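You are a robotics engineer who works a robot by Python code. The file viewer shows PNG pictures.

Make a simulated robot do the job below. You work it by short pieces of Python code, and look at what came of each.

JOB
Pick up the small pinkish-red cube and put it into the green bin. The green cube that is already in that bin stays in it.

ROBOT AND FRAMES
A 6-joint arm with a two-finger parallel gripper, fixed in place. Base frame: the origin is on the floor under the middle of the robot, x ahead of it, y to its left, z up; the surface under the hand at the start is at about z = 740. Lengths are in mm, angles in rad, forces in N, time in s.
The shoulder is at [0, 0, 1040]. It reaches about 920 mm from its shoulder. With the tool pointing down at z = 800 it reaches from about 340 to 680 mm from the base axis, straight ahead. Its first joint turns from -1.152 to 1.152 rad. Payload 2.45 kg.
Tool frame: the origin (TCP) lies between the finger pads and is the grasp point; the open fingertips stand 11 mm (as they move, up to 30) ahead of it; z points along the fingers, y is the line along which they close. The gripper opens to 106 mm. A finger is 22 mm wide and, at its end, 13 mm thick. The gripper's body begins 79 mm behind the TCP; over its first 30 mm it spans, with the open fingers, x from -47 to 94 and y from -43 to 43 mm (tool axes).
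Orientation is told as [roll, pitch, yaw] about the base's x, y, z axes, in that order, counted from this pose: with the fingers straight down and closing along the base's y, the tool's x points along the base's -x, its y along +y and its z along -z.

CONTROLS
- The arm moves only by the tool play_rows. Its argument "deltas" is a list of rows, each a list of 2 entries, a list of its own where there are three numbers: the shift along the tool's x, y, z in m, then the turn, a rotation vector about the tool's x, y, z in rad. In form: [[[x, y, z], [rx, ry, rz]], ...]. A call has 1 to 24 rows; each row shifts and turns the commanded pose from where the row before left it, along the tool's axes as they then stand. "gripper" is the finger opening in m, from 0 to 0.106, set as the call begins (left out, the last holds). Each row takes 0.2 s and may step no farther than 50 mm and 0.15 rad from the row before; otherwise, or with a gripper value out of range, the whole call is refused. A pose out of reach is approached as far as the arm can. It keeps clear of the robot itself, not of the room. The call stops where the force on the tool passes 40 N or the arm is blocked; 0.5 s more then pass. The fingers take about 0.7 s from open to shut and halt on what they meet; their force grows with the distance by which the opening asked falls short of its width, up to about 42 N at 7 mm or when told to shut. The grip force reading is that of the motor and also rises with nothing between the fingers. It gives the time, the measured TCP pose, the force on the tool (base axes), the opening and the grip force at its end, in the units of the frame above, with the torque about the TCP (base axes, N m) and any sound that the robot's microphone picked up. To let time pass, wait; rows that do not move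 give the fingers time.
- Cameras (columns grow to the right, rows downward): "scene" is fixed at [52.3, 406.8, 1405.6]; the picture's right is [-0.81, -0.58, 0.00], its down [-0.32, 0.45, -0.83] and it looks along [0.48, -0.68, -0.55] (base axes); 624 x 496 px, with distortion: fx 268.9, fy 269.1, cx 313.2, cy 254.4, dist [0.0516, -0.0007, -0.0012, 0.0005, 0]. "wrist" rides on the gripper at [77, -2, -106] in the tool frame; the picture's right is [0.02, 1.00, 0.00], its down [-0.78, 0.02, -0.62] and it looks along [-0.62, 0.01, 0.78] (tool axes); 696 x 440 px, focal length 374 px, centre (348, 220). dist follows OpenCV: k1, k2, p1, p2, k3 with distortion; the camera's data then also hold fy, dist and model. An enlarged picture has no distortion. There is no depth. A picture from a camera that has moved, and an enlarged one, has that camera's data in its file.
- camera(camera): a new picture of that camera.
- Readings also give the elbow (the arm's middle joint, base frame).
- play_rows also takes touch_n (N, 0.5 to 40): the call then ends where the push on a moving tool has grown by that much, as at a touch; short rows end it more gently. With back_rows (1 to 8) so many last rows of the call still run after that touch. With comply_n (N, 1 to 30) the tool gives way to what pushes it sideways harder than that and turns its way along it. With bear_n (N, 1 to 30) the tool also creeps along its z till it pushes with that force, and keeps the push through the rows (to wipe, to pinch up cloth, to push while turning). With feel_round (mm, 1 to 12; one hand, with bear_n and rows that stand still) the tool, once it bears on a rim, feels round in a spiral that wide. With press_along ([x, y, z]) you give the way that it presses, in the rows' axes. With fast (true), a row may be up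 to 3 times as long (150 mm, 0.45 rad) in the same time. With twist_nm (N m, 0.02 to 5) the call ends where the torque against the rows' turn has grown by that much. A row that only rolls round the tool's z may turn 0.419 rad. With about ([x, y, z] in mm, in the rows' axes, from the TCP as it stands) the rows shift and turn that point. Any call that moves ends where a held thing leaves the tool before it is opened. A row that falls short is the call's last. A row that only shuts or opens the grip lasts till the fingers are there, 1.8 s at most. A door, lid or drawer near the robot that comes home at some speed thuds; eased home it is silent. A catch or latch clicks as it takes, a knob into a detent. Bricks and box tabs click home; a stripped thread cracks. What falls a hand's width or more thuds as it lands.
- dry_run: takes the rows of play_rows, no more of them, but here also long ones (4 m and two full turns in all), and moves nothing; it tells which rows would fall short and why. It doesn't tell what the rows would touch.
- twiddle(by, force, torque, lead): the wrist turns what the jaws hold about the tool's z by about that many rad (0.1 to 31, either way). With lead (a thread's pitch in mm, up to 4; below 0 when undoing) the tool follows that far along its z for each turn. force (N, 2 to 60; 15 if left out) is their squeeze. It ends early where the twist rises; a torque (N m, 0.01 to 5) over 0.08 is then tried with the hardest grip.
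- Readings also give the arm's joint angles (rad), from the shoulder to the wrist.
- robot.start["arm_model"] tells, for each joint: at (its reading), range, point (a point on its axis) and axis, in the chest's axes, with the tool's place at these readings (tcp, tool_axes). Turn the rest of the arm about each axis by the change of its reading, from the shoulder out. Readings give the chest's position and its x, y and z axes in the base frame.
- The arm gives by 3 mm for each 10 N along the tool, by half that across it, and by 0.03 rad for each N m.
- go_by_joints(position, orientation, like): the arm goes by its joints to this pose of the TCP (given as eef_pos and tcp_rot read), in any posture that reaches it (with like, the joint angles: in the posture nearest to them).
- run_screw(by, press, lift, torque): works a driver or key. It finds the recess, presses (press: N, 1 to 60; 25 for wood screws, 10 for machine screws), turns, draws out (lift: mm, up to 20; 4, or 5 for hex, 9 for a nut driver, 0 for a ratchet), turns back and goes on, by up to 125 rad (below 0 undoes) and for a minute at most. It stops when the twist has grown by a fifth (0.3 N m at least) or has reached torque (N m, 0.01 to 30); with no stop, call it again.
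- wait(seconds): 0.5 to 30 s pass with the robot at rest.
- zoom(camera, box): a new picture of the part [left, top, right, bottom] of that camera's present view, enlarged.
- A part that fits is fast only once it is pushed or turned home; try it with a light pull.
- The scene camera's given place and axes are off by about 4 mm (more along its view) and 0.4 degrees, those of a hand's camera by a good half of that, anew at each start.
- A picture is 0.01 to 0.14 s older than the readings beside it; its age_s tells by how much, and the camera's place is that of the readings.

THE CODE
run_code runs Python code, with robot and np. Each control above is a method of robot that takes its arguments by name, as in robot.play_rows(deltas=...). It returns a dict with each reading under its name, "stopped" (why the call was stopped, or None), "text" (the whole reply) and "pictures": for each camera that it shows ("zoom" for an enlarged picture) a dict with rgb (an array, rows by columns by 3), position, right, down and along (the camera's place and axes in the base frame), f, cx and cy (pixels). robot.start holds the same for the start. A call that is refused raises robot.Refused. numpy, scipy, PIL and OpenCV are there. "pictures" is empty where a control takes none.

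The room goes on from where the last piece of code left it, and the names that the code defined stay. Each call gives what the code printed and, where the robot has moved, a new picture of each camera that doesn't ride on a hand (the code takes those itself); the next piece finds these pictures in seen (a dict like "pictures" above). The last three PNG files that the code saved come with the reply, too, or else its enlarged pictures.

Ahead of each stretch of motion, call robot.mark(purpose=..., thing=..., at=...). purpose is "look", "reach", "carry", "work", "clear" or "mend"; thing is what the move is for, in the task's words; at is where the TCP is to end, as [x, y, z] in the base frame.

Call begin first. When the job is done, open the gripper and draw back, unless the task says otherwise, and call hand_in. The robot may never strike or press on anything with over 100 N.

Request:
begin()

```text
The code runs in /workdir/runs/start0.
clock: 0.0
eef_pos: [357.6, -178.4, 1111.7]
tcp_rot: [-0.001, 0.0, 0.001]
ft_force: [0.7, -0.2, 0.3]
wrist_torque: [0.0, -0.01, -0.03]
finger_gap: 106.2
finger_force: 0.1
joint angles: [0.463, 0.04, 0.0, 1.62, -0.002, 1.571, -0.463]
elbow: [10.2, -6.5, 1353.7]
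chest position: [-0.2, -0.5, 1040.1]
chest axes: [[1.0, 0.0, 0.0], [0.0, 1.0, 0.0], [0.0, 0.0, 1.0]]
at 0 s; pictures: scene
```

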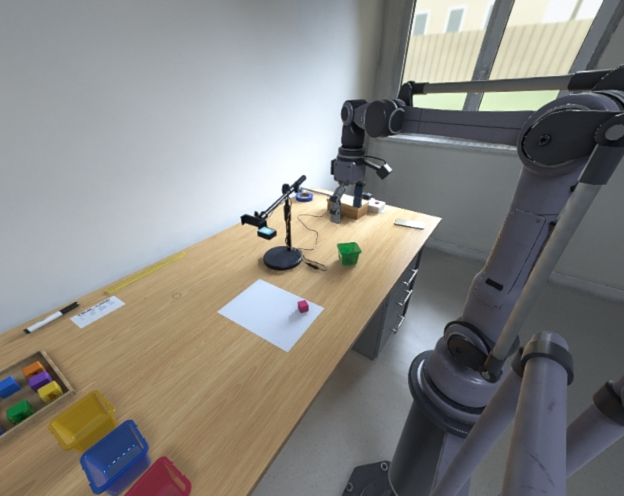

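```python
from PIL import Image
print(robot.start.keys())
print(robot.start['arm_model'])
z1=robot.zoom(camera='scene',box=[220,160,400,340])
z2=robot.zoom(camera='scene',box=[285,230,375,320])
w=robot.camera(camera='wrist')
for n,p in (('z1',z1['pictures']['zoom']),('z2',z2['pictures']['zoom']),('w',w['pictures']['wrist'])):
    Image.fromarray(p['rgb']).save(n+'.png')
    print({k:v for k,v in p.items() if k!='rgb'},p['rgb'].shape)
```

```text
dict_keys(['stopped', 'text', 'clock', 'eef_pos', 'tcp_rot', 'ft_force', 'wrist_torque', 'finger_gap', 'finger_force', 'joint angles', 'elbow', 'chest position', 'chest axes', 'pictures', 'arm_model'])
{'at': [0.46251, 0.04049, 0.0, 1.61914, -0.00087, 1.5701, -0.46199], 'range': [[-1.11701, 1.11701], [-0.90757, 1.46608], [0.0, 0.0], [0.48869, 2.9147], [-2.86234, 2.86234], [-2.00713, 2.00713], [-3.00197, 3.00197]], 'point': [[0.0, 0.0, -115.0], [0.0, 0.0, 0.0], [3.4, -1.7, 93.5], [11.3, -5.6, 311.7], [268.8, -134.0, 297.8], [358.3, -178.6, 297.8], [358.3, -178.7, 233.8]], 'axis': [[0.0, 0.0, -1.0], [0.0, 0.0, 0.0], [0.0, 0.0, 0.0], [0.0, 0.0, 0.0], [0.895, -0.4461, 0.0], [0.4461, 0.895, -0.001], [0.0002, -0.0012, -1.0]], 'slides': [False, False, False, False, False, False, False], 'tcp': [358.3, -178.9, 71.8], 'tool_axes': [[-1.0, 0.0004, -0.0002], [0.0004, 1.0, -0.0012], [0.0002, -0.0012, -1.0]]}
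{'position': array([  52.3,  406.8, 1405.6]), 'right': array([-0.814 , -0.5809,  0.    ]), 'down': array([-0.3201,  0.4485, -0.8345]), 'along': array([ 0.4847, -0.6793, -0.551 ]), 'f': 746.9, 'cx': 320.8, 'cy': 259.9, 'age_s': 0.099} (497, 624, 3)
{'position': array([  52.3,  406.8, 1405.6]), 'right': array([-0.814 , -0.5809,  0.    ]), 'down': array([-0.3201,  0.4485, -0.8345]), 'along': array([ 0.4847, -0.6793, -0.551 ]), 'f': 1487.3, 'cx': 219.7, 'cy': 134.7, 'age_s': 0.099} (497, 624, 3)
{'position': array([ 280.7, -180.7, 1218.2]), 'right': array([-0.0189,  0.9998, -0.0023]), 'down': array([0.7828, 0.0163, 0.6221]), 'along': array([ 0.6219,  0.01  , -0.783 ]), 'f': 373.7, 'cx': 348.0, 'cy': 220.0, 'age_s': 0.097} (440, 696, 3)
at 0 s; pictures: z1.png, z2.png, w.png
```

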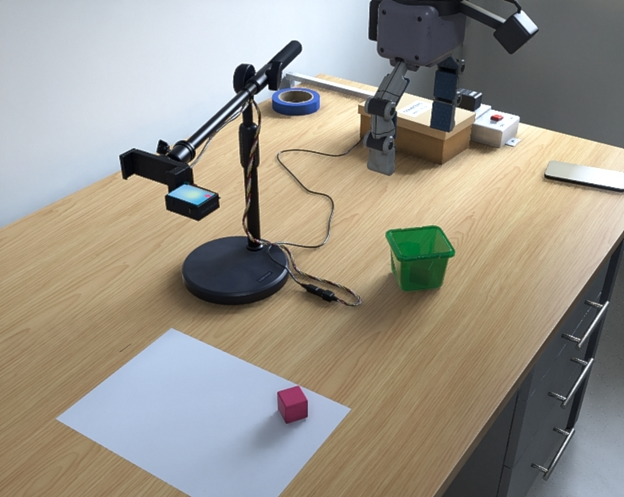

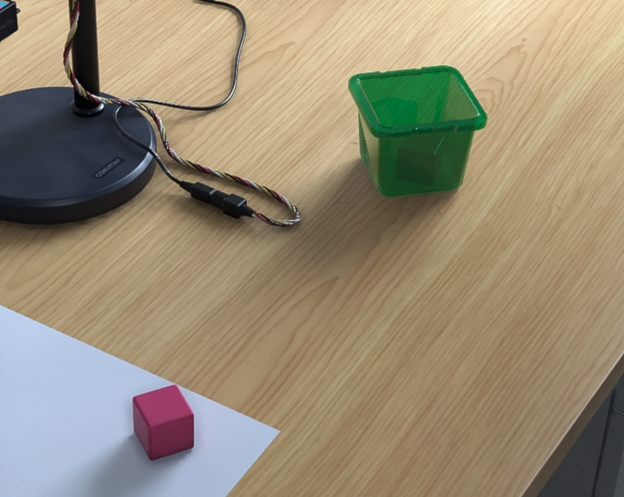

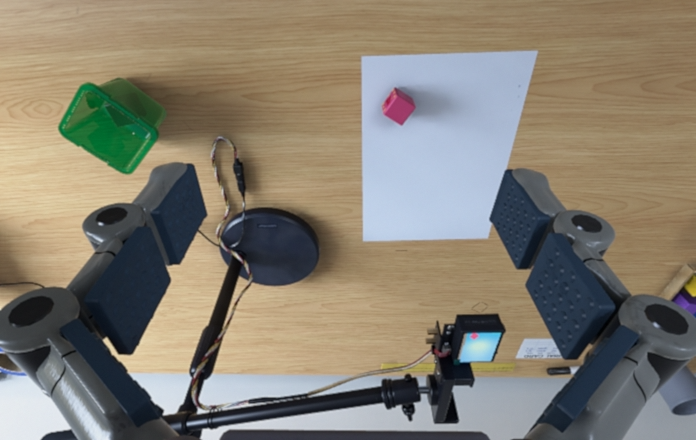

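```python
def zm(cam,box,name):
    p=robot.zoom(camera=cam,box=box)['pictures']['zoom']
    Image.fromarray(p['rgb']).save(name+'.png')
    print(name,{k:v for k,v in p.items() if k!='rgb'},p['rgb'].shape)
    return p
wc=zm('wrist',[365,84,435,128],'wc')
wb=zm('wrist',[30,65,204,180],'wb')
sc=zm('scene',[283,290,323,322],'sc')
```

```text
wc {'position': array([ 280.7, -180.7, 1218.2]), 'right': array([-0.0189,  0.9998, -0.0023]), 'down': array([0.7828, 0.0163, 0.6221]), 'along': array([ 0.6219,  0.01  , -0.783 ]), 'f': 3716.0, 'cx': -169.0, 'cy': 1353.5, 'age_s': 0.097} (440, 696, 3)
wb {'position': array([ 280.7, -180.7, 1218.2]), 'right': array([-0.0189,  0.9998, -0.0023]), 'down': array([0.7828, 0.0163, 0.6221]), 'along': array([ 0.6219,  0.01  , -0.783 ]), 'f': 1430.0, 'cx': 1231.8, 'cy': 593.0, 'age_s': 0.097} (440, 696, 3)
sc {'position': array([  52.3,  406.8, 1405.6]), 'right': array([-0.814 , -0.5809,  0.    ]), 'down': array([-0.3201,  0.4485, -0.8345]), 'along': array([ 0.4847, -0.6793, -0.551 ]), 'f': 4198.6, 'cx': 471.2, 'cy': -555.3, 'age_s': 0.099} (497, 624, 3)
at 0 s; pictures: wc.png, wb.png, sc.png
```

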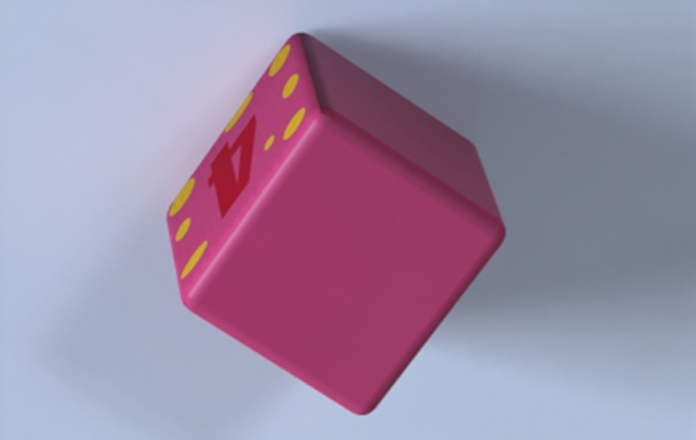

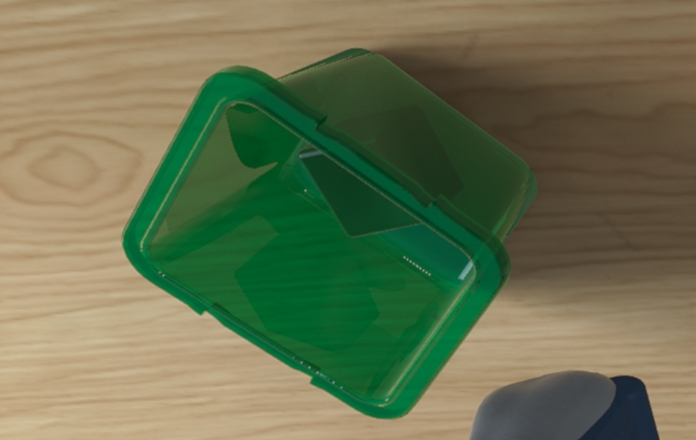

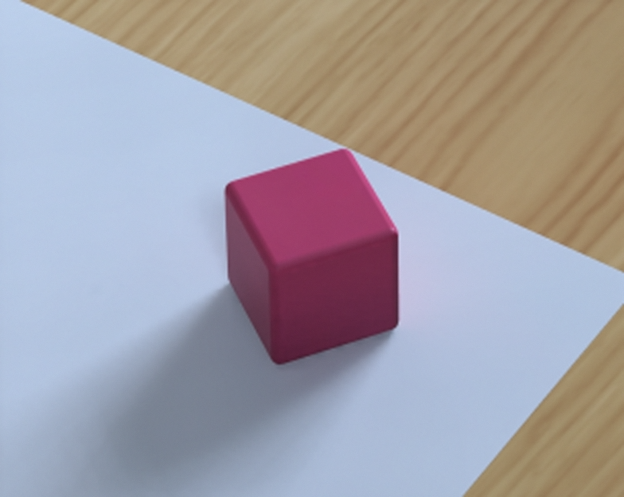

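```python
sb=zm('scene',[324,233,374,273],'sb')
ss=zm('scene',[228,168,348,272],'ss')
so=zm('scene',[0,330,200,495],'so')
```

```text
sb {'position': array([  52.3,  406.8, 1405.6]), 'right': array([-0.814 , -0.5809,  0.    ]), 'down': array([-0.3201,  0.4485, -0.8345]), 'along': array([ 0.4847, -0.6793, -0.551 ]), 'f': 3344.1, 'cx': -132.3, 'cy': 265.3, 'age_s': 0.099} (497, 624, 3)
ss {'position': array([  52.3,  406.8, 1405.6]), 'right': array([-0.814 , -0.5809,  0.    ]), 'down': array([-0.3201,  0.4485, -0.8345]), 'along': array([ 0.4847, -0.6793, -0.551 ]), 'f': 1292.7, 'cx': 432.1, 'cy': 412.0, 'age_s': 0.099} (497, 624, 3)
so {'position': array([  52.3,  406.8, 1405.6]), 'right': array([-0.814 , -0.5809,  0.    ]), 'down': array([-0.3201,  0.4485, -0.8345]), 'along': array([ 0.4847, -0.6793, -0.551 ]), 'f': 838.9, 'cx': 941.3, 'cy': -223.2, 'age_s': 0.099} (497, 624, 3)
at 0 s; pictures: sb.png, ss.png, so.png
```

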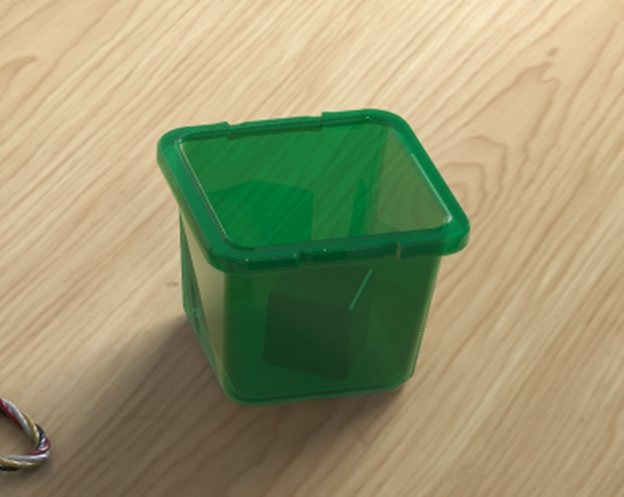

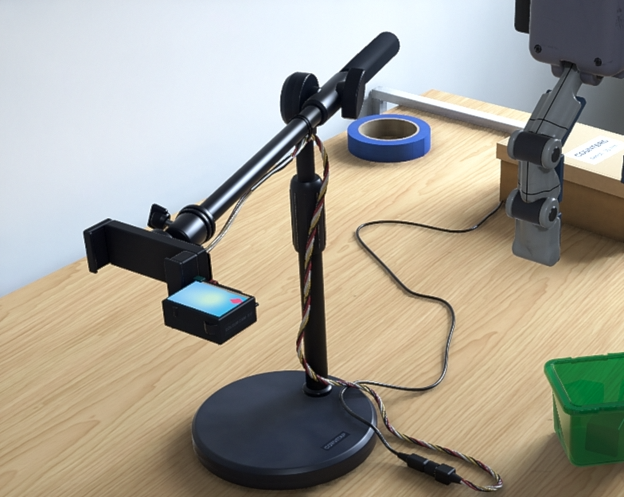

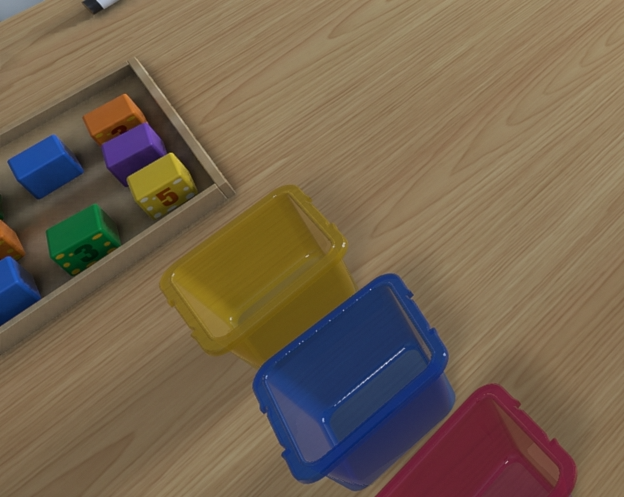

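```python
np.set_printoptions(precision=1,suppress=True)
def ray(p,u,v):
    d=p['along']+p['right']*(u-p['cx'])/p['f']+p['down']*(v-p['cy'])/p['f']
    return np.array(p['position'],float),d/np.linalg.norm(d)
def onz(p,u,v,z):
    o,d=ray(p,u,v); return o+d*(z-o[2])/d[2]
def tri(*obs):
    A=np.zeros((3,3));b=np.zeros(3);rs=[ray(*o) for o in obs]
    for o,d in rs:
        M=np.eye(3)-np.outer(d,d);A+=M;b+=M@o
    x=np.linalg.solve(A,b)
    return x,[round(float(np.linalg.norm(np.cross(x-o,d))),1) for o,d in rs]
def proj(p,X):
    v=np.array(X,float)-p['position'];z=v@p['along']
    return np.array([p['cx']+p['f']*(v@p['right'])/z,p['cy']+p['f']*(v@p['down'])/z])
W=[(322,110),(508,230),(365,418),(182,302)];S=[(400,232),(274,268),(225,185),(348,148)]
C=[]
for a,b in zip(W,S):
    x,e=tri((wc,*a),(sc,*b));C.append(x);print(x,e)
C=np.array(C);print('centre',C.mean(0),[np.linalg.norm(C[i]-C[(i+1)%4]) for i in range(4)])
print([np.degrees(np.arctan2(*(C[(i+1)%4]-C[i])[[1,0]])) for i in range(4)])
print('bottom A',tri((wc,300,32),(sc,399,327)),'bottom B',tri((wc,475,146),(sc,277,366)))
print('bin rim')
W=[(228,55),(522,252),(395,430),(113,250)];S=[(476,228),(214,258),(152,135),(394,108)]
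B=[]
for a,b in zip(W,[(394,108),(476,228),(214,258),(152,135)]):
    x,e=tri((wb,*a),(sb,*b));B.append(x);print(x,e)
B=np.array(B);print('centre',B.mean(0),[np.linalg.norm(B[i]-B[(i+1)%4]) for i in range(4)])
print([np.degrees(np.arctan2(*(B[(i+1)%4]-B[i])[[1,0]])) for i in range(4)])
w0=w['pictures']['wrist']
ws=zm('wrist',[360,300,580,440],'ws')
ws2=zm('wrist',[20,190,415,440],'ws2')
```

```text
[ 443.9 -118.5  770.6] [1.8, 1.8]
[458.6 -93.9 771. ] [2.0, 2.0]
[ 484.  -108.8  769.5] [1.7, 1.7]
[ 469.  -133.5  769.6] [1.8, 1.8]
centre [ 463.9 -113.7  770.2] [np.float64(28.642744351540557), np.float64(29.544833902290005), np.float64(28.892122296228003), np.float64(29.313070858241748)]
[np.float64(59.16401109652561), np.float64(-30.38071371093806), np.float64(-121.24411458519008), np.float64(149.13042554938872)]
bottom A (array([ 444.3, -118.4,  742.2]), [1.9, 1.9]) bottom B (array([458.9, -94.1, 741.8]), [2.0, 2.0])
bin rim
[ 408.7 -398.6  889.9] [19.5, 19.5]
[ 405.7 -350.7  893.4] [27.7, 27.7]
[ 561.9 -499.7  740.8] [19.8, 19.8]
[ 538.9 -534.7  766.9] [46.3, 46.3]
centre [ 478.8 -445.9  822.7] [np.float64(48.082649057457736), np.float64(264.34907588461766), np.float64(49.25938669334033), np.float64(224.98376457386263)]
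[np.float64(93.60120084122585), np.float64(-43.661925821146106), np.float64(-123.35328496045295), np.float64(133.72226980138436)]
ws {'position': array([ 280.7, -180.7, 1218.2]), 'right': array([-0.,  1., -0.]), 'down': array([0.8, 0. , 0.6]), 'along': array([ 0.6,  0. , -0.8]), 'f': 1174.6, 'cx': -35.4, 'cy': -251.4, 'age_s': 0.097} (440, 696, 3)
ws2 {'position': array([ 280.7, -180.7, 1218.2]), 'right': array([-0.,  1., -0.]), 'down': array([0.8, 0. , 0.6]), 'along': array([ 0.6,  0. , -0.8]), 'f': 657.8, 'cx': 577.7, 'cy': 52.8, 'age_s': 0.097} (440, 696, 3)
at 0 s; pictures: ws.png, ws2.png
```

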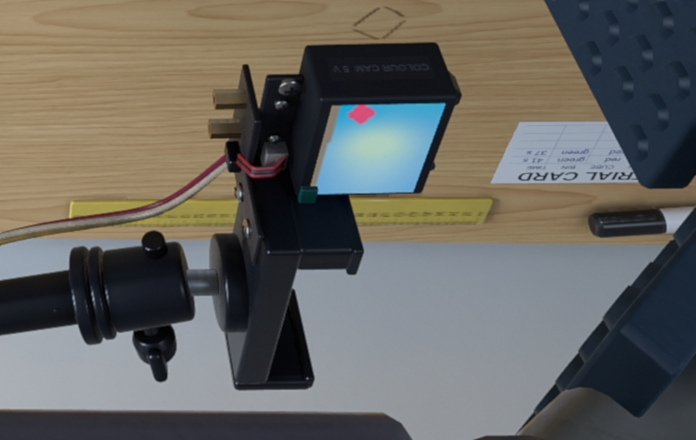

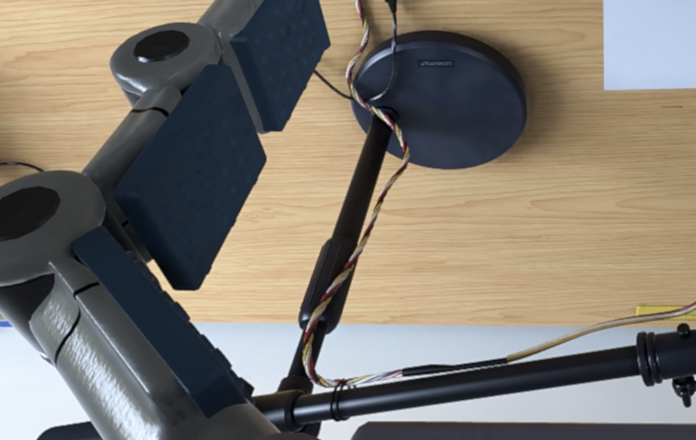

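```python
B=[]
for a,b in zip(W,S):
    x,e=tri((wb,*a),(sb,*b));B.append(x);print(x,e)
B=np.array(B);print('centre',B.mean(0),[np.linalg.norm(B[i]-B[(i+1)%4]) for i in range(4)])
print([np.degrees(np.arctan2(*(B[(i+1)%4]-B[i])[[1,0]])) for i in range(4)])
print('notches')
for a,b in zip([(325,118),(438,197),(312,381),(203,312)],[(0,0)]*4): print(onz(wb,*a,B.mean(0)[2]))
for b in [(228,123),(322,115),(398,246),(302,255)]: print(onz(sb,*b,B.mean(0)[2]))
print('screen')
for a,b in zip([(332,104),(446,102),(416,192),(312,193)],[(250,297),(219,317),(166,298),(199,279)]):
    print(tri((ws,*a),(ss,*b)))
print('clamp end',tri((ws,312,386),(ss,85,231)))
print('collar',tri((ws,88,295),(ss,199,218)))
print('post base',tri((ws2,382,115),(ss,318,388)))
print('boom joint',tri((ws2,295,408),(ss,314,113)))
print('base centre',onz(ws2,440,105,760),onz(ss,284,422,760))
print('paper',[onz(w0,*q,740) for q in [(362,56),(538,51),(363,241)]])
```

```text
[ 420.3 -457.6  813.5] [4.0, 4.0]
[ 481.  -394.8  810.7] [5.2, 5.2]
[ 549.6 -463.7  800.2] [2.0, 2.0]
[ 485.9 -527.   802.2] [4.4, 4.4]
centre [ 484.2 -460.8  806.6] [np.float64(87.43455623803696), np.float64(97.78243117913034), np.float64(89.84157412384285), np.float64(96.18439391234796)]
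[np.float64(45.98333847994608), np.float64(-45.12842232170714), np.float64(-135.15889721708584), np.float64(133.40196222120963)]
notches
[ 436.4 -442.8  806.6]
[ 460.  -417.8  806.6]
[ 524.7 -480.   806.6]
[ 500.1 -505.2  806.6]
[ 529.4 -477.4  806.6]
[ 505.5 -501.1  806.6]
[ 444.3 -442.   806.6]
[ 467.3 -419.   806.6]
screen
(array([ 535. ,  -82.8, 1039.9]), [0.6, 0.6])
(array([ 533.2,  -54.3, 1040. ]), [0.7, 0.7])
(array([ 573.3,  -51.8, 1040.9]), [0.7, 0.7])
(array([ 574. ,  -80.3, 1041.2]), [0.7, 0.7])
clamp end (array([ 657. ,  -66.8, 1055.9]), [1.0, 1.0])
collar (array([ 628.3, -137.4, 1044.2]), [0.4, 0.4])
post base (array([ 731.8, -363.8,  755.9]), [2.0, 2.0])
boom joint (array([ 705.9, -346.6, 1037. ]), [0.9, 0.9])
base centre [ 710.7 -304.4  760. ] [ 718.8 -298.8  760. ]
paper [array([ 406.4, -162.5,  740. ]), array([396.6,  48.6, 740. ]), array([ 705.8, -148.1,  740. ])]
at 0 s; pictures: none, as the robot has not moved
```

```python
sh=zm('scene',[300,85,440,235],'sh')
sb2=zm('scene',[333,240,365,268],'sb2')
wb2=zm('wrist',[80,70,175,150],'wb2')
def enh(p,name,g=0.55,s=1.6):
    a=(p['rgb']/255.)**g
    a=np.clip((a-a.min())/(np.percentile(a,97)-a.min()),0,1)
    im=Image.fromarray((a*255).astype(np.uint8))
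    im.save(name+'.png')
enh(sb2,'sb2');enh(wb2,'wb2')
```

```text
sh {'position': array([  52.3,  406.8, 1405.6]), 'right': array([-0.8, -0.6,  0. ]), 'down': array([-0.3,  0.4, -0.8]), 'along': array([ 0.5, -0.7, -0.6]), 'f': 910.9, 'cx': 122.1, 'cy': 561.2, 'age_s': 0.099} (497, 624, 3)
sb2 {'position': array([  52.3,  406.8, 1405.6]), 'right': array([-0.8, -0.6,  0. ]), 'down': array([-0.3,  0.4, -0.8]), 'along': array([ 0.5, -0.7, -0.6]), 'f': 4381.6, 'cx': -270.1, 'cy': 254.6, 'age_s': 0.099} (497, 624, 3)
wb2 {'position': array([ 280.7, -180.7, 1218.2]), 'right': array([-0.,  1., -0.]), 'down': array([0.8, 0. , 0.6]), 'along': array([ 0.6,  0. , -0.8]), 'f': 2055.6, 'cx': 1560.8, 'cy': 825.0, 'age_s': 0.097} (440, 696, 3)
at 0 s; pictures: sh.png, sb2.png, wb2.png
```

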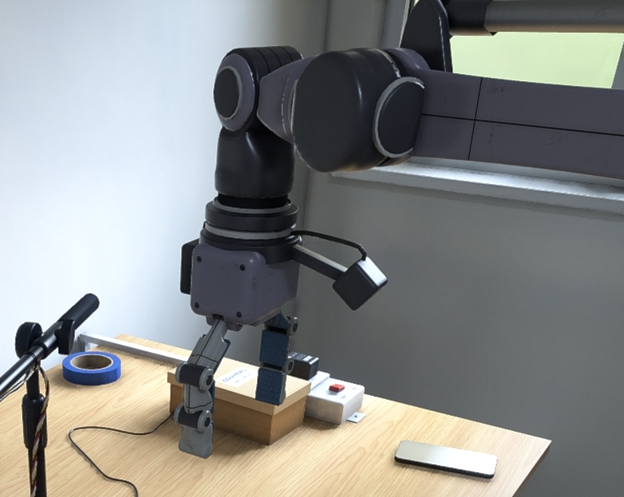

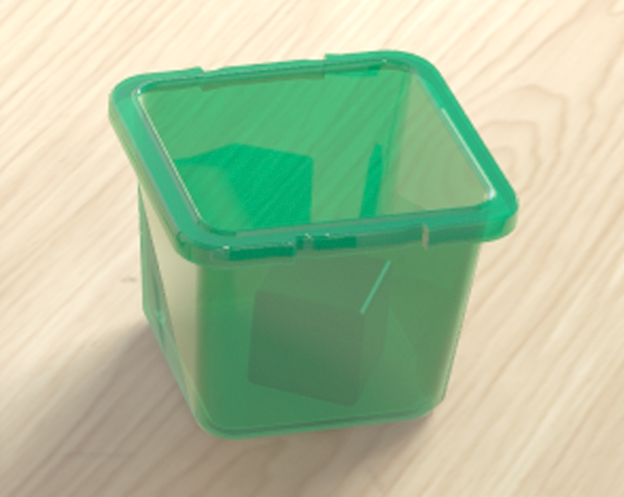

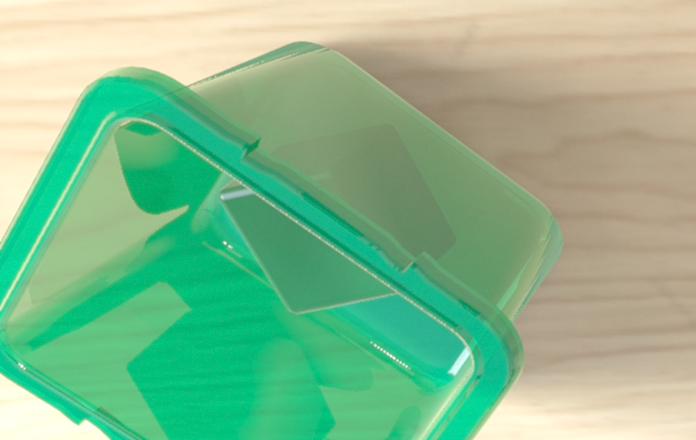

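```python
print('green top wrist',[onz(wb2,*q,772) for q in [(221,192),(296,314),(400,293)]])
print('green bot wrist',[onz(wb2,*q,742) for q in [(290,145),(393,124),(457,245)]])
print('green bot scene',[onz(sb2,*q,742) for q in [(248,382),(355,405)]])
print('green top scene',[onz(sb2,*q,772) for q in [(255,291),(361,313),(390,262)]])
print('tri',tri((wb2,457,245),(sb2,355,405)))
print('bin bot wrist',[onz(wb2,*q,740) for q in [(310,33),(573,228)]])
print('bin bot scene',[onz(sb2,*q,740) for q in [(205,443),(450,418),(140,312)]])
for z in (800,806):
  I1=np.array([onz(wb,*q,z) for q in [(232,92),(488,252),(385,408),(138,252)]])
  I2=np.array([onz(sb2,*q,z) for q in [(505,207),(203,238),(130,86),(411,59)]])
  print(z,I1,I1.mean(0),I2,I2.mean(0),[np.linalg.norm(I1[i]-I1[(i+1)%4]) for i in range(4)],[np.linalg.norm(I2[i]-I2[(i+1)%4]) for i in range(4)])
print('notch',tri((wb,312,381),(sb,228,123)),tri((wb,203,312),(sb,322,115)))
from scipy.spatial.transform import Rotation as Rot, Slerp
R0=np.diag([-1.,1,-1])
def Rt(rpy): return Rot.from_euler('xyz',rpy).as_matrix()@R0
def rpy(R): return Rot.from_matrix(R@R0.T).as_euler('xyz')
for X in [(358,-178.6,1338),(358,-178.6,1112),(358,-178.6,1274)]: print(proj(sh,X), (np.array(X)-sh['position'])@sh['along']/sh['f'])
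print('head bottom corners',[proj(ss,X) for X in [(530,-50,1040),(530,-50,1020),(530,-50,1015)]])
```

```text
green top wrist [array([ 461. , -477.2,  772. ]), array([ 489.9, -471.1,  772. ]), array([ 484.2, -445.2,  772. ])]
green bot wrist [array([ 461.4, -476.6,  742. ]), array([ 455.9, -450.7,  742. ]), array([ 485.2, -445.1,  742. ])]
green bot scene [array([ 489.7, -441. ,  742. ]), array([ 461.7, -448.1,  742. ])]
green top scene [array([ 488.9, -439.5,  772. ]), array([ 461.7, -446.4,  772. ]), array([ 467. , -471.8,  772. ])]
tri (array([ 471.4, -443.6,  746.5]), [11.4, 11.4])
bin bot wrist [array([ 436.1, -463.8,  740. ]), array([ 481.2, -416.8,  740. ])]
bin bot scene [array([ 486.3, -413.2,  740. ]), array([ 439.9, -460. ,  740. ]), array([ 531.2, -455.3,  740. ])]
800 [[ 431.7 -471.4  800. ]
 [ 480.8 -411.8  800. ]
 [ 538.7 -464.1  800. ]
 [ 483.  -522.   800. ]] [ 483.5 -467.3  800. ] [[ 436.9 -472.6  800. ]
 [ 492.3 -415.3  800. ]
 [ 545.6 -468.1  800. ]
 [ 491.3 -524.   800. ]] [ 491.5 -470.   800. ] [np.float64(77.26533154619264), np.float64(78.00757232062736), np.float64(80.34098530533647), np.float64(72.024969625416)] [np.float64(79.64265133470103), np.float64(75.001344932103), np.float64(77.93432984293258), np.float64(74.87686745383971)]
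806 [[ 429.5 -467.3  806. ]
 [ 477.9 -408.4  806. ]
 [ 535.  -460.   806. ]
 [ 480.1 -517.1  806. ]] [ 480.6 -463.2  806. ] [[ 433.1 -463.9  806. ]
 [ 487.9 -407.2  806. ]
 [ 540.7 -459.4  806. ]
 [ 487.  -514.8  806. ]] [ 487.2 -461.3  806. ] [np.float64(76.15679020406645), np.float64(76.88838189995832), np.float64(79.18831693653678), np.float64(70.99161281586929)] [np.float64(78.85358939941659), np.float64(74.25826687795399), np.float64(77.16219315360378), np.float64(74.1350226640066)]
notch (array([ 530.1, -483.3,  802.1]), [2.4, 2.4]) (array([ 506.5, -509.6,  800.8]), [3.1, 3.1])
[264.6  86.3] 0.6401170380941925
[239.5 412.6] 0.776823592051817
[256.5 192.1] 0.6788303985069711
head bottom corners [array([217.3, 320.4]), array([220.5, 350.3]), array([221.2, 357.6])]
at 0 s; pictures: none, as the robot has not moved
```

```python
np.set_printoptions(precision=3,suppress=True)
state={'p':np.array(robot.start['eef_pos'],float),'R':Rt(robot.start['tcp_rot'])}
def upd(r):
    state['p']=np.array(r['eef_pos'],float);state['R']=Rt(r['tcp_rot']);print(r['text'])
def rows_from(poses,p=None,R=None):
    p=state['p'] if p is None else p;R=state['R'] if R is None else R
    rows=[]
    for q,Q in poses:
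        rows.append([(R.T@(q-p)/1000).tolist(),Rot.from_matrix(R.T@Q).as_rotvec().tolist()]);p,R=q,Q
    return rows
from math import comb
def curve(ctrl,Ra,Rb,n,rot=(0,1)):
    ctrl=np.array(ctrl,float);k=len(ctrl)-1;t=np.linspace(0,1,600)
    P=sum(comb(k,i)*((1-t)**(k-i)*t**i)[:,None]*ctrl[i] for i in range(k+1))
    L=np.r_[0,np.cumsum(np.linalg.norm(np.diff(P,axis=0),axis=1))]
    u=(np.arange(n)+.5)/n;v=np.sin(np.clip(np.minimum(u,1-u)/.3,0,1)*np.pi/2);s=np.cumsum(v)/v.sum()
    sl=Slerp([0,1],Rot.from_matrix([Ra,Rb]))
    return [(np.array([np.interp(si*L[-1],L,P[:,j]) for j in range(3)]),sl(np.clip((si-rot[0])/(rot[1]-rot[0]),0,1)).as_matrix()) for si in s]
TILT=np.radians(-10)
Rg=Rt([0,TILT,np.radians(-30.8)]);print(Rg)
cube=np.array([463.5,-114,755.5])
grasp=cube-Rg[:,2]*22
pre=grasp-Rg[:,2]*60
path=curve([state['p'],[385,-150,990],pre-Rg[:,2]*70,pre],state['R'],Rg,10,rot=(0,.9))
rows=rows_from(path)
head=np.array([[x,y,z] for x in (525,560) for y in (-105,-75,-45) for z in (1010,1060)])
for (q,Q),r in zip(path,rows):
    ax=np.array([q-Q[:,2]*d for d in range(-20,240,10)])
    print(q.round(0),round(np.linalg.norm(r[0])*1000),round(np.linalg.norm(r[1]),3),'axis to head',np.linalg.norm(ax[:,None]-head[None],axis=2).min().round())
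print(robot.dry_run(deltas=rows)['text'])
Rb=Rt([0,TILT,np.radians(-45)])
print(robot.dry_run(deltas=rows_from([(pre,Rg),(grasp,Rg),(np.array([470,-455,880.]),Rb),(np.array([478,-458,808.]),Rb)]))['text'])
```

```text
[[-0.846  0.512  0.149]
 [ 0.504  0.859 -0.089]
 [-0.174  0.    -0.985]]
[ 360. -176. 1102.] 10 0.021 axis to head 181.0
[ 366. -169. 1077.] 27 0.056 axis to head 171.0
[ 377. -159. 1043.] 37 0.077 axis to head 158.0
[ 389. -148. 1008.] 38 0.08 axis to head 142.0
[ 402. -136.  974.] 38 0.08 axis to head 129.0
[ 416. -125.  941.] 38 0.08 axis to head 117.0
[ 430. -115.  906.] 38 0.08 axis to head 107.0
[ 443. -108.  872.] 37 0.077 axis to head 102.0
[ 450. -106.  846.] 27 0.014 axis to head 100.0
[ 451. -107.  836.] 10 0.0 axis to head 100.0
every row is in reach
every row is in reach
at 0 s; pictures: scene
```

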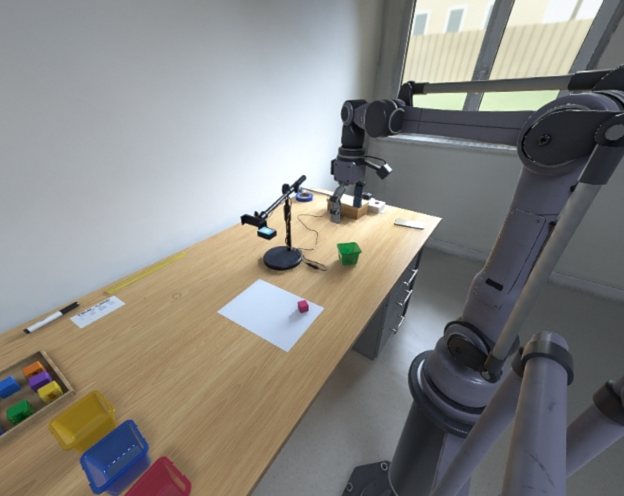

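```python
robot.mark(purpose='reach',thing='small pinkish-red cube',at=grasp.tolist())
r=robot.play_rows(deltas=rows,gripper=0.06);upd(r)
w1=robot.camera(camera='wrist')['pictures']['wrist'];Image.fromarray(w1['rgb']).save('w1.png')
u,v=proj(w1,cube);print(u,v)
wc1=zm('wrist',[u-110,max(0,v-70),u+110,max(0,v-70)+140],'wc1')
s1=zm('scene',[240,200,380,330],'s1')
```

```text
clock: 2.5
eef_pos: [450.9, -108.5, 833.5]
tcp_rot: [-0.005, -0.172, -0.54]
ft_force: [0.6, 0.0, 0.2]
wrist_torque: [0.02, 0.01, 0.0]
finger_gap: 59.5
finger_force: 0.0
joint angles: [0.204, 0.588, 0.0, 2.576, -0.061, 1.408, 0.339]
elbow: [170.4, -37.4, 1298.6]
joints allow a turn about the tool's z of: [2.618, -3.316]
chest position: [-0.2, -0.5, 1040.1]
chest axes: [[1.0, 0.0, 0.0], [0.0, 1.0, 0.0], [0.0, 0.0, 1.0]]
348.6532288021052 111.72757782923686
wc1 {'position': array([370.8, -60.5, 925.5]), 'right': array([ 0.494,  0.87 , -0.006]), 'down': array([ 0.58 , -0.324,  0.747]), 'along': array([ 0.648, -0.373, -0.664]), 'f': 1174.6, 'cx': 345.8, 'cy': 560.4, 'age_s': 0.105} (440, 696, 3)
s1 {'position': array([  52.2,  406.9, 1405.6]), 'right': array([-0.814, -0.581,  0.   ]), 'down': array([-0.32 ,  0.449, -0.835]), 'along': array([ 0.485, -0.679, -0.551]), 'f': 1030.6, 'cx': 324.2, 'cy': 207.8, 'age_s': 0.106} (497, 624, 3)
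at 2 s; pictures: scene, w1.png, wc1.png, s1.png
```

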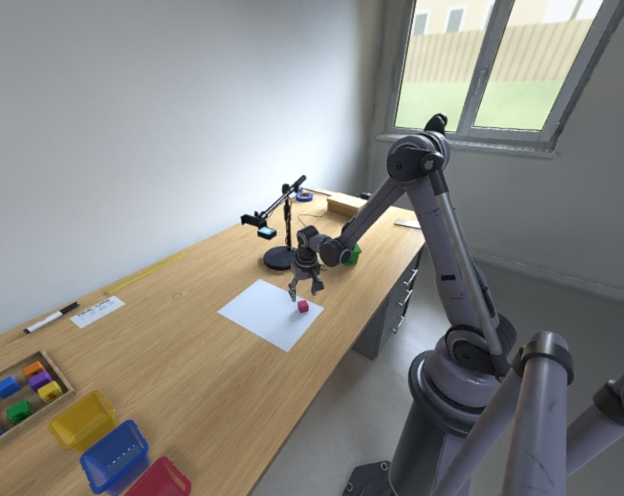

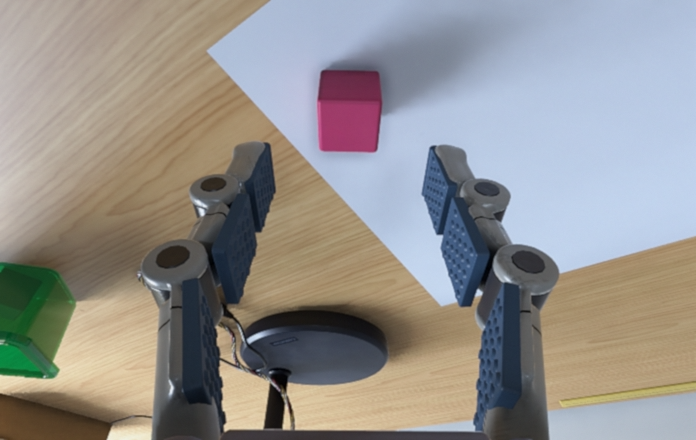

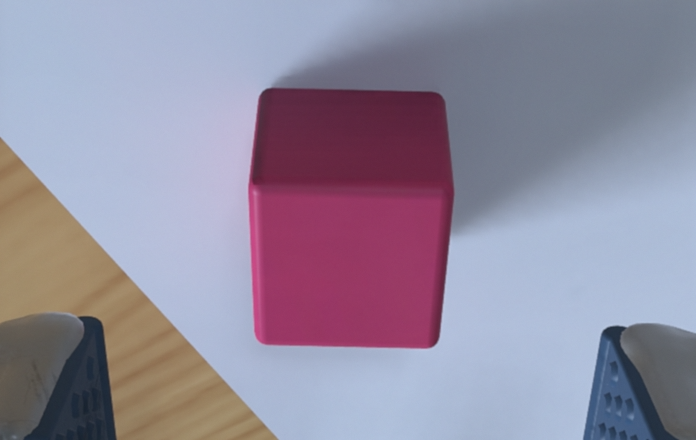

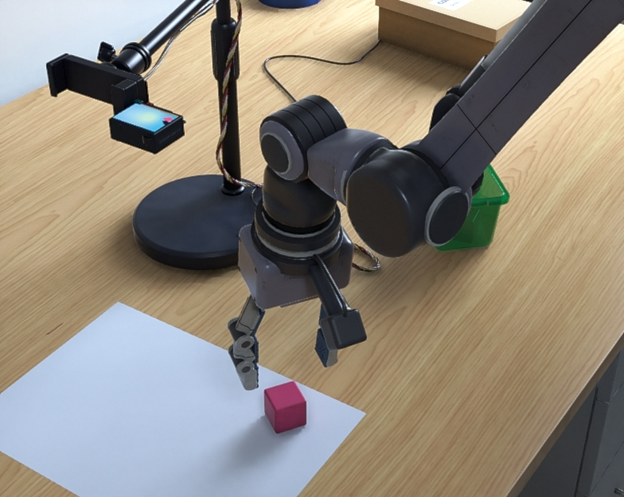

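```python
W1=[(249,183),(455,187),(438,350),(255,346)]
W0=[(322,110),(508,230),(365,418),(182,302)];S0=[(400,232),(274,268),(225,185),(348,148)]
for a,b,c in zip(W1,W0,S0): print(tri((wc1,*a),(wc,*b),(sc,*c)),onz(wc1,*a,770))
C1=np.array([onz(wc1,*a,770) for a in W1]);print(C1.mean(0),[np.linalg.norm(C1[i]-C1[(i+1)%4]) for i in range(4)],[np.degrees(np.arctan2(*(C1[(i+1)%4]-C1[i])[[1,0]])) for i in range(4)])
print('bottom',onz(wc1,260,87,740),onz(wc1,444,91,740))
def intool(p,u,v,axis,val):
    o,d=ray(p,u,v);R=state['R'];o=R.T@(o-state['p']);d=R.T@d
    return o+d*(val-o[axis])/d[axis]
print('tips',intool(wc1,102,317,0,11),intool(wc1,603,326,0,11))
print('tips',intool(wc1,102,317,1,-29.75),intool(wc1,603,326,1,29.75))
for q in [(236,145),(465,150),(190,188),(509,192),(142,262),(558,266),(252,172),(448,175),(212,185),(487,188)]: print(q,intool(w1,*q,0,11))
print('cube in tool',state['R'].T@(C1.mean(0)-[0,0,15]-state['p']))
wb1=zm('wrist',[0,255,200,385],'wb1')
```

```text
(array([ 443.558, -118.617,  770.574]), [0.7, 1.4, 2.1]) [ 443.146 -119.031  770.   ]
(array([458.437, -93.538, 770.873]), [0.7, 2.0, 2.2]) [458.524 -93.044 770.   ]
(array([ 484.101, -108.712,  769.643]), [0.3, 1.9, 1.5]) [ 484.2   -108.479  770.   ]
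(array([ 468.818, -133.82 ,  769.941]), [0.7, 1.7, 2.0]) [ 468.645 -134.489  770.   ]
[ 463.629 -113.76   770.   ] [np.float64(30.196507707017794), np.float64(29.95773377585824), np.float64(30.306129914464623), np.float64(29.818446573432407)] [np.float64(59.3845771265209), np.float64(-31.012730991836282), np.float64(-120.88058034892096), np.float64(148.77539069682402)]
bottom [ 443.415 -119.243  740.   ] [458.806 -93.331 740.   ]
tips [ 11.    -27.732  21.282] [11.    32.386 21.632]
tips [  6.157 -29.75   30.774] [16.224 29.75  11.365]
(236, 145) [ 11.    -40.013  18.773]
(465, 150) [11.    45.012 18.534]
(190, 188) [ 11.    -47.495 -10.065]
(509, 192) [11.    52.113 -8.997]
(142, 262) [ 11.    -48.517 -42.233]
(558, 266) [ 11.     53.225 -41.448]
(252, 172) [ 11.    -30.426   0.027]
(448, 175) [11.    34.801  0.523]
(212, 185) [ 11.    -41.275  -8.167]
(487, 188) [11.    45.734 -6.94 ]
cube in tool [ 0.014  2.431 79.662]
wb1 {'position': array([370.8, -60.5, 925.5]), 'right': array([ 0.494,  0.87 , -0.006]), 'down': array([ 0.58 , -0.324,  0.747]), 'along': array([ 0.648, -0.373, -0.664]), 'f': 1265.0, 'cx': 1177.8, 'cy': -118.5, 'age_s': 0.105} (440, 696, 3)
at 2 s; pictures: wb1.png
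```

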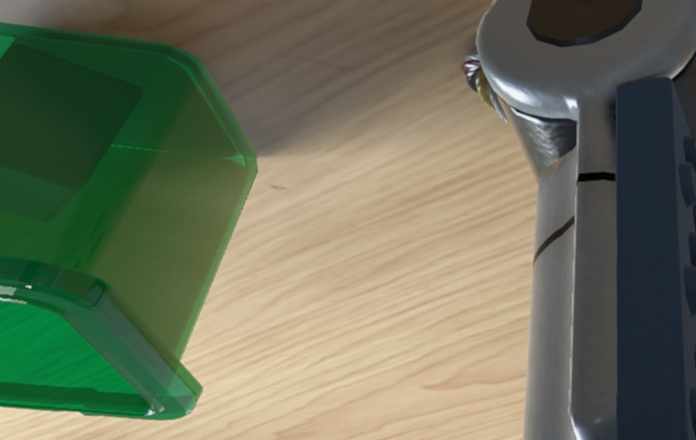

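```python
Z=[[0,0,0],[0,0,0]]
robot.mark(purpose='reach',thing='small pinkish-red cube',at=(state['p']+state['R'][:,2]*56.5).tolist())
r=robot.play_rows(deltas=[[[0,0,d/1000],[0,0,0]] for d in (10,18,16,9,3.5)]);upd(r)
if r['stopped'] is None and r['eef_pos'][2]>772:
    r=robot.play_rows(deltas=[Z],gripper=0.023);upd(r)
w2=robot.camera(camera='wrist')['pictures']['wrist'];Image.fromarray(w2['rgb']).save('w2.png')
wc2=zm('wrist',[240,70,460,210],'wc2')
s2=zm('scene',[270,265,340,321],'s2')
```

```text
clock: 3.9
eef_pos: [460.1, -111.7, 779.9]
tcp_rot: [-0.005, -0.172, -0.538]
ft_force: [0.2, 0.6, 0.4]
wrist_torque: [0.03, 0.05, -0.01]
finger_gap: 59.5
finger_force: 0.0
joint angles: [0.211, 0.768, 0.0, 2.707, -0.059, 1.408, 0.332]
elbow: [210.0, -44.2, 1266.1]
joints allow a turn about the tool's z of: [2.618, -3.316]
chest position: [-0.2, -0.5, 1040.1]
chest axes: [[1.0, 0.0, 0.0], [0.0, 1.0, 0.0], [0.0, 0.0, 1.0]]
clock: 5.0
eef_pos: [460.1, -111.8, 780.1]
tcp_rot: [-0.005, -0.172, -0.538]
ft_force: [0.1, -0.3, 0.1]
mean force: [0.0, 0.02, 0.42]
wrist_torque: [0.0, -0.01, 0.02]
finger_gap: 30.1
finger_force: 33.2
joint angles: [0.211, 0.766, 0.0, 2.707, -0.059, 1.408, 0.332]
elbow: [210.0, -44.2, 1266.1]
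joints allow a turn about the tool's z of: [2.618, -3.316]
chest position: [-0.2, -0.5, 1040.1]
chest axes: [[1.0, 0.0, 0.0], [0.0, 1.0, 0.0], [0.0, 0.0, 1.0]]
wc2 {'position': array([378. , -66.7, 872.9]), 'right': array([ 0.494,  0.87 , -0.007]), 'down': array([ 0.581, -0.324,  0.746]), 'along': array([ 0.647, -0.373, -0.665]), 'f': 1174.6, 'cx': 341.7, 'cy': 471.4, 'age_s': 0.095} (440, 696, 3)
s2 {'position': array([  52.3,  406.8, 1405.6]), 'right': array([-0.814, -0.581,  0.   ]), 'down': array([-0.32 ,  0.449, -0.835]), 'along': array([ 0.485, -0.679, -0.551]), 'f': 2390.0, 'cx': 384.5, 'cy': -93.9, 'age_s': 0.096} (497, 624, 3)
at 5 s; pictures: scene, w2.png, wc2.png, s2.png
```

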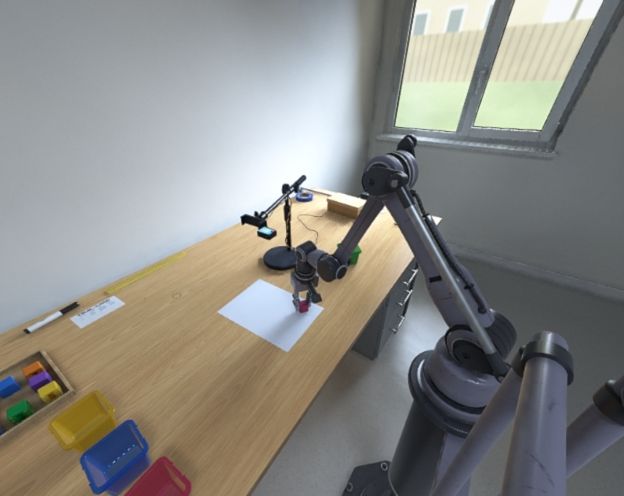

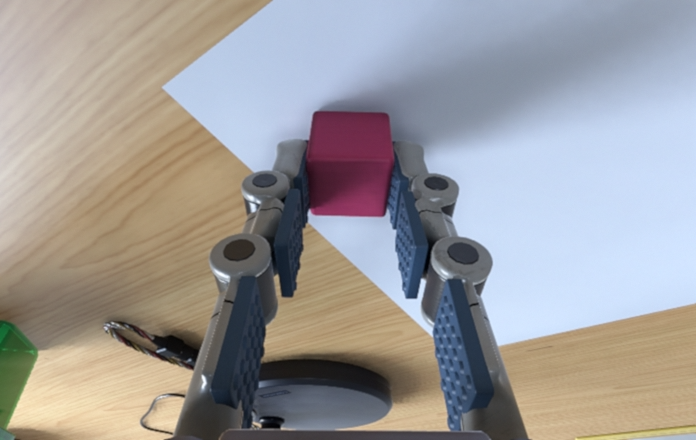

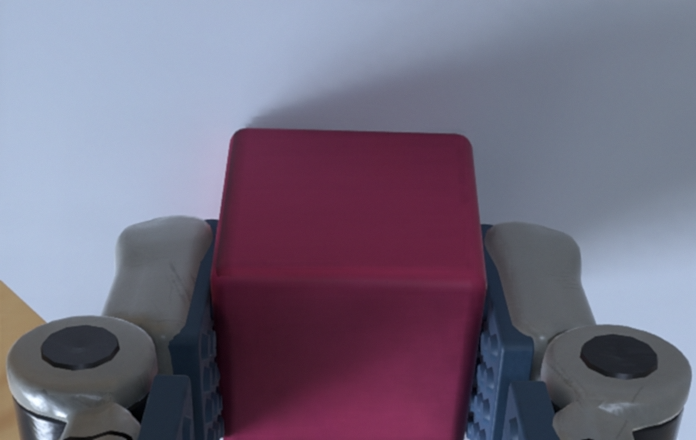

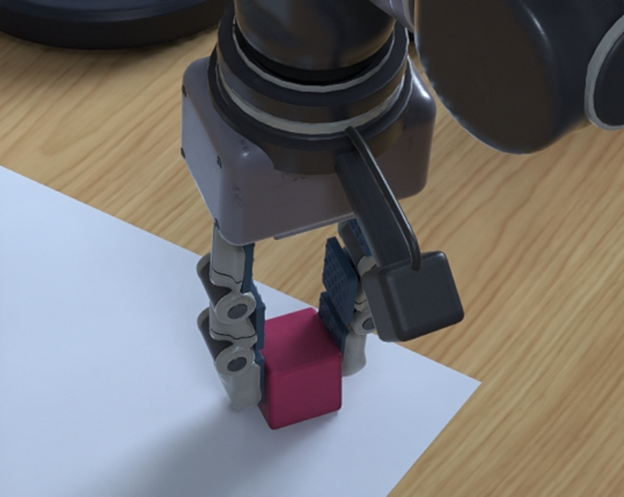

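```python
ct=np.array([onz(wc2,211,277,770),onz(wc2,488,283,770),onz(w2,386,217,770),onz(w2,310,215,770)]);print(ct,ct.mean(0))
print('tips',intool(wc2,217,219,0,11),intool(wc2,482,225,0,11))
for q in [(120,225),(578,235),(7,365),(690,380)]: print(intool(wc2,*q,0,11))
cube_t=state['R'].T@(ct.mean(0)-[0,0,15]-state['p']);print('cube in tool',cube_t)
place=np.array([479,-457,787.])-Rb@cube_t
hover=place+[-3,3,75]
p0=state['p']
path=curve([p0,p0+[-18,8,125],hover+[-5,90,45],hover],state['R'],Rb,13,rot=(.12,.9))
rows=rows_from(path)
for (q,Q),r_ in zip(path,rows):
    ax=np.array([q-Q[:,2]*d for d in range(-20,240,10)])
    print(q.round(0),round(np.linalg.norm(r_[0])*1000),'axis to head',np.linalg.norm(ax[:,None]-head[None],axis=2).min().round())
d=robot.dry_run(deltas=rows)['text'];print(d)
if 'every row is in reach' in d:
    robot.mark(purpose='carry',thing='small pinkish-red cube',at=place.tolist())
    r=robot.play_rows(deltas=rows);upd(r)
    w3=robot.camera(camera='wrist')['pictures']['wrist'];Image.fromarray(w3['rgb']).save('w3.png')
    wb3=zm('wrist',[190,10,510,212],'wb3')
    s3=zm('scene',[310,205,390,275],'s3')
```

```text
[[ 442.691 -120.982  770.   ]
 [ 458.502  -94.505  770.   ]
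 [ 483.968 -109.819  770.   ]
 [ 467.776 -136.358  770.   ]] [ 463.234 -115.416  770.   ]
tips [ 11.    -17.423  24.136] [11.    14.991 23.925]
[ 11.    -28.934  22.04 ]
[11.    26.437 21.768]
[ 11.    -35.695  -8.839]
[11.    32.749 -9.36 ]
cube in tool [-0.181 -1.371 25.515]
[ 459. -112.  788.] 8 axis to head 98.0
[ 456. -115.  810.] 22 axis to head 97.0
[ 454. -131.  839.] 33 axis to head 95.0
[ 454. -160.  864.] 39 axis to head 100.0
[ 455. -195.  882.] 39 axis to head 117.0
[ 458. -233.  895.] 39 axis to head 142.0
[ 460. -272.  903.] 39 axis to head 172.0
[ 463. -311.  907.] 39 axis to head 205.0
[ 466. -350.  907.] 39 axis to head 240.0
[ 469. -389.  904.] 39 axis to head 274.0
[ 472. -421.  898.] 33 axis to head 304.0
[ 473. -443.  890.] 22 axis to head 323.0
[ 474. -450.  887.] 8 axis to head 330.0
every row is in reach
clock: 7.9
eef_pos: [474.7, -449.9, 885.6]
tcp_rot: [0.006, -0.177, -0.785]
ft_force: [0.0, -0.4, -0.3]
wrist_torque: [0.01, 0.02, -0.02]
finger_gap: 30.1
finger_force: 33.2
joint angles: [0.759, 0.939, 0.0, 1.984, 0.0, 1.395, 0.024]
elbow: [182.3, -173.9, 1225.9]
joints allow a turn about the tool's z of: [2.967, -2.967]
chest position: [-0.2, -0.5, 1040.1]
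chest axes: [[1.0, 0.0, 0.0], [0.0, 1.0, 0.0], [0.0, 0.0, 1.0]]
wb3 {'position': array([ 408. , -387.3,  976.2]), 'right': array([0.69 , 0.724, 0.002]), 'down': array([ 0.478, -0.458,  0.75 ]), 'along': array([ 0.543, -0.517, -0.661]), 'f': 812.9, 'cx': 343.6, 'cy': 457.1, 'age_s': 0.096} (440, 696, 3)
s3 {'position': array([  52.3,  406.8, 1405.6]), 'right': array([-0.814, -0.581,  0.   ]), 'down': array([-0.32 ,  0.449, -0.835]), 'along': array([ 0.485, -0.679, -0.551]), 'f': 1913.6, 'cx': 51.3, 'cy': 350.3, 'age_s': 0.098} (497, 624, 3)
at 8 s; pictures: scene, w3.png, wb3.png, s3.png
```

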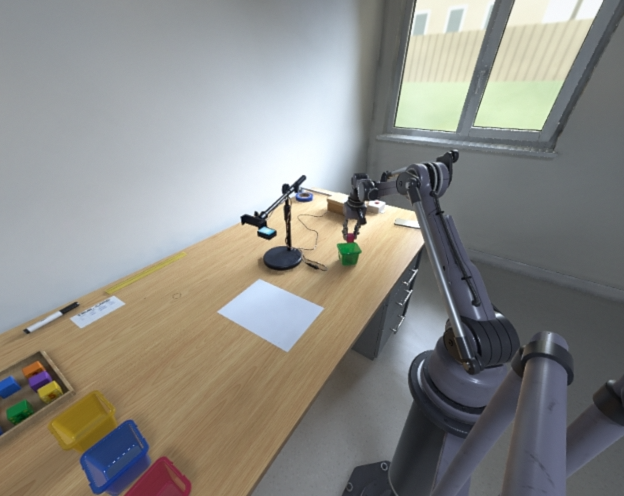

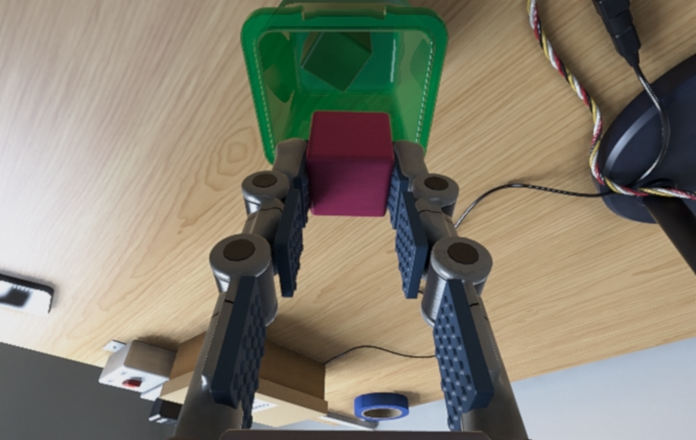

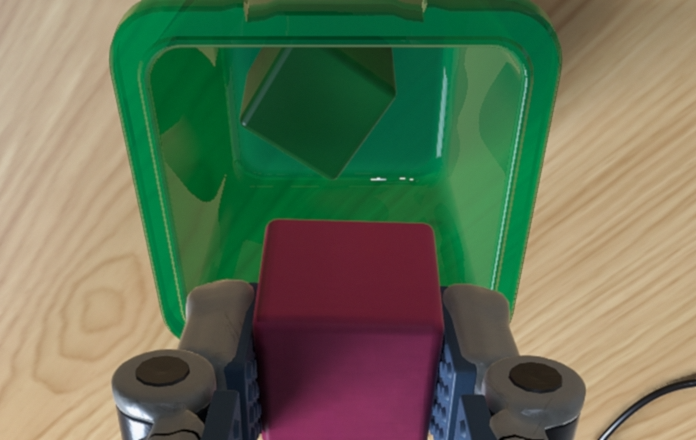

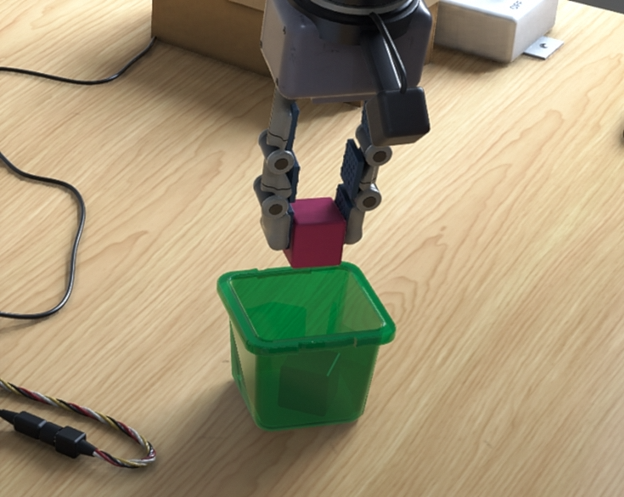

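```python
wb4=zm('wrist',[220,0,470,158],'wb4');enh(wb4,'wb4',0.7)
e1=np.array([1,-1,0])/2**.5;e2=np.array([1,1,0])/2**.5
held=state['p']+state['R']@cube_t;print('held',held)
loc=lambda X:np.array([(X-held)@e1,(X-held)@e2,X[2]]).round(1)
G=[]
for a,b in zip([(240,124),(335,180),(397,95)],[(221,192),(296,314),(400,293)]):
    x,e=tri((wb3,*a),(wb2,*b));G.append(x);print(x,e,loc(x),loc(onz(wb3,*a,772)),loc(onz(wb3,*a,768)))
g=[onz(wb3,*a,772) for a in [(240,124),(335,180),(397,95)]];print('green centre',(g[0]+g[2])/2,loc((g[0]+g[2])/2),np.linalg.norm(g[0]-g[1]),np.linalg.norm(g[2]-g[1]))
print('notch',tri((wb3,246,20),(wb,320,128)),tri((wb3,424,21),(wb,432,207)))
for z in (801,806):
    print(z,'inner rim',[loc(onz(wb3,*a,z)) for a in [(151,80),(186,300),(527,80),(497,280),(200,46),(480,46)]])
    print(z,'outer rim',[loc(onz(wb3,*a,z)) for a in [(110,70),(160,310),(561,60),(519,300)]])
print('floor',[loc(onz(wb3,*a,742)) for a in [(228,80),(234,170),(446,80),(442,170),(340,183)]])
print('scene: held cube bottom',[ (q,proj(s3,held+e1*q[0]+e2*q[1]-[0,0,15]).round()) for q in [(-15,15),(-15,-15),(15,15)]])
```

```text
wb4 {'position': array([ 408. , -387.3,  976.2]), 'right': array([0.69 , 0.724, 0.002]), 'down': array([ 0.478, -0.458,  0.75 ]), 'along': array([ 0.543, -0.517, -0.661]), 'f': 1040.5, 'cx': 356.4, 'cy': 612.5, 'age_s': 0.096} (440, 696, 3)
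held [ 477.144 -454.064  860.508]
[ 461.71  -476.464  772.379] [1.0, 1.0] [  4.9 -26.8 772.4] [  5.4 -25.8 772. ] [  7.4 -26.3 768. ]
[ 487.681 -466.841  778.416] [0.7, 0.7] [ 16.5  -1.6 778.4] [ 20.6  -0.9 772. ] [ 22.9  -0.9 768. ]
[ 480.456 -439.166  782.1  ] [0.8, 0.8] [ -8.2  12.9 782.1] [ -3.1  14.3 772. ] [ -1.3  14.6 768. ]
green centre [ 473.893 -458.928  772.   ] [  1.1  -5.7 772. ] 29.184650996675938 28.228794902376666
notch (array([ 439.542, -444.203,  807.901]), [0.7, 0.7]) (array([ 462.745, -418.732,  809.723]), [0.8, 0.8])
801 inner rim [array([-18.3, -40.7, 801. ]), array([ 39.9, -40.3, 801. ]), array([-20.1,  39.6, 801. ]), array([ 31.6,  41.7, 801. ]), array([-25.6, -29.5, 801. ]), array([-26.9,  28.5, 801. ])]
801 outer rim [array([-20.2, -49. , 801. ]), array([ 43.4, -47.7, 801. ]), array([-24.4,  45.9, 801. ]), array([ 37.9,  48.7, 801. ])]
806 inner rim [array([-20.5, -39.6, 806. ]), array([ 36. , -39.2, 806. ]), array([-22.3,  38.4, 806. ]), array([ 28. ,  40.5, 806. ]), array([-27.6, -28.7, 806. ]), array([-28.8,  27.6, 806. ])]
806 outer rim [array([-22.4, -47.7, 806. ]), array([ 39.4, -46.4, 806. ]), array([-26.5,  44.6, 806. ]), array([ 34.1,  47.2, 806. ])]
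floor [array([  7.4, -31.8, 742. ]), array([ 35.1, -32.3, 742. ]), array([  6. ,  30.4, 742. ]), array([ 33.7,  32.4, 742. ]), array([ 38.8,   0.8, 742. ])]
scene: held cube bottom [((-15, 15), array([302., 271.])), ((-15, -15), array([353., 266.])), ((15, 15), array([288., 244.]))]
at 8 s; pictures: wb4.png
```

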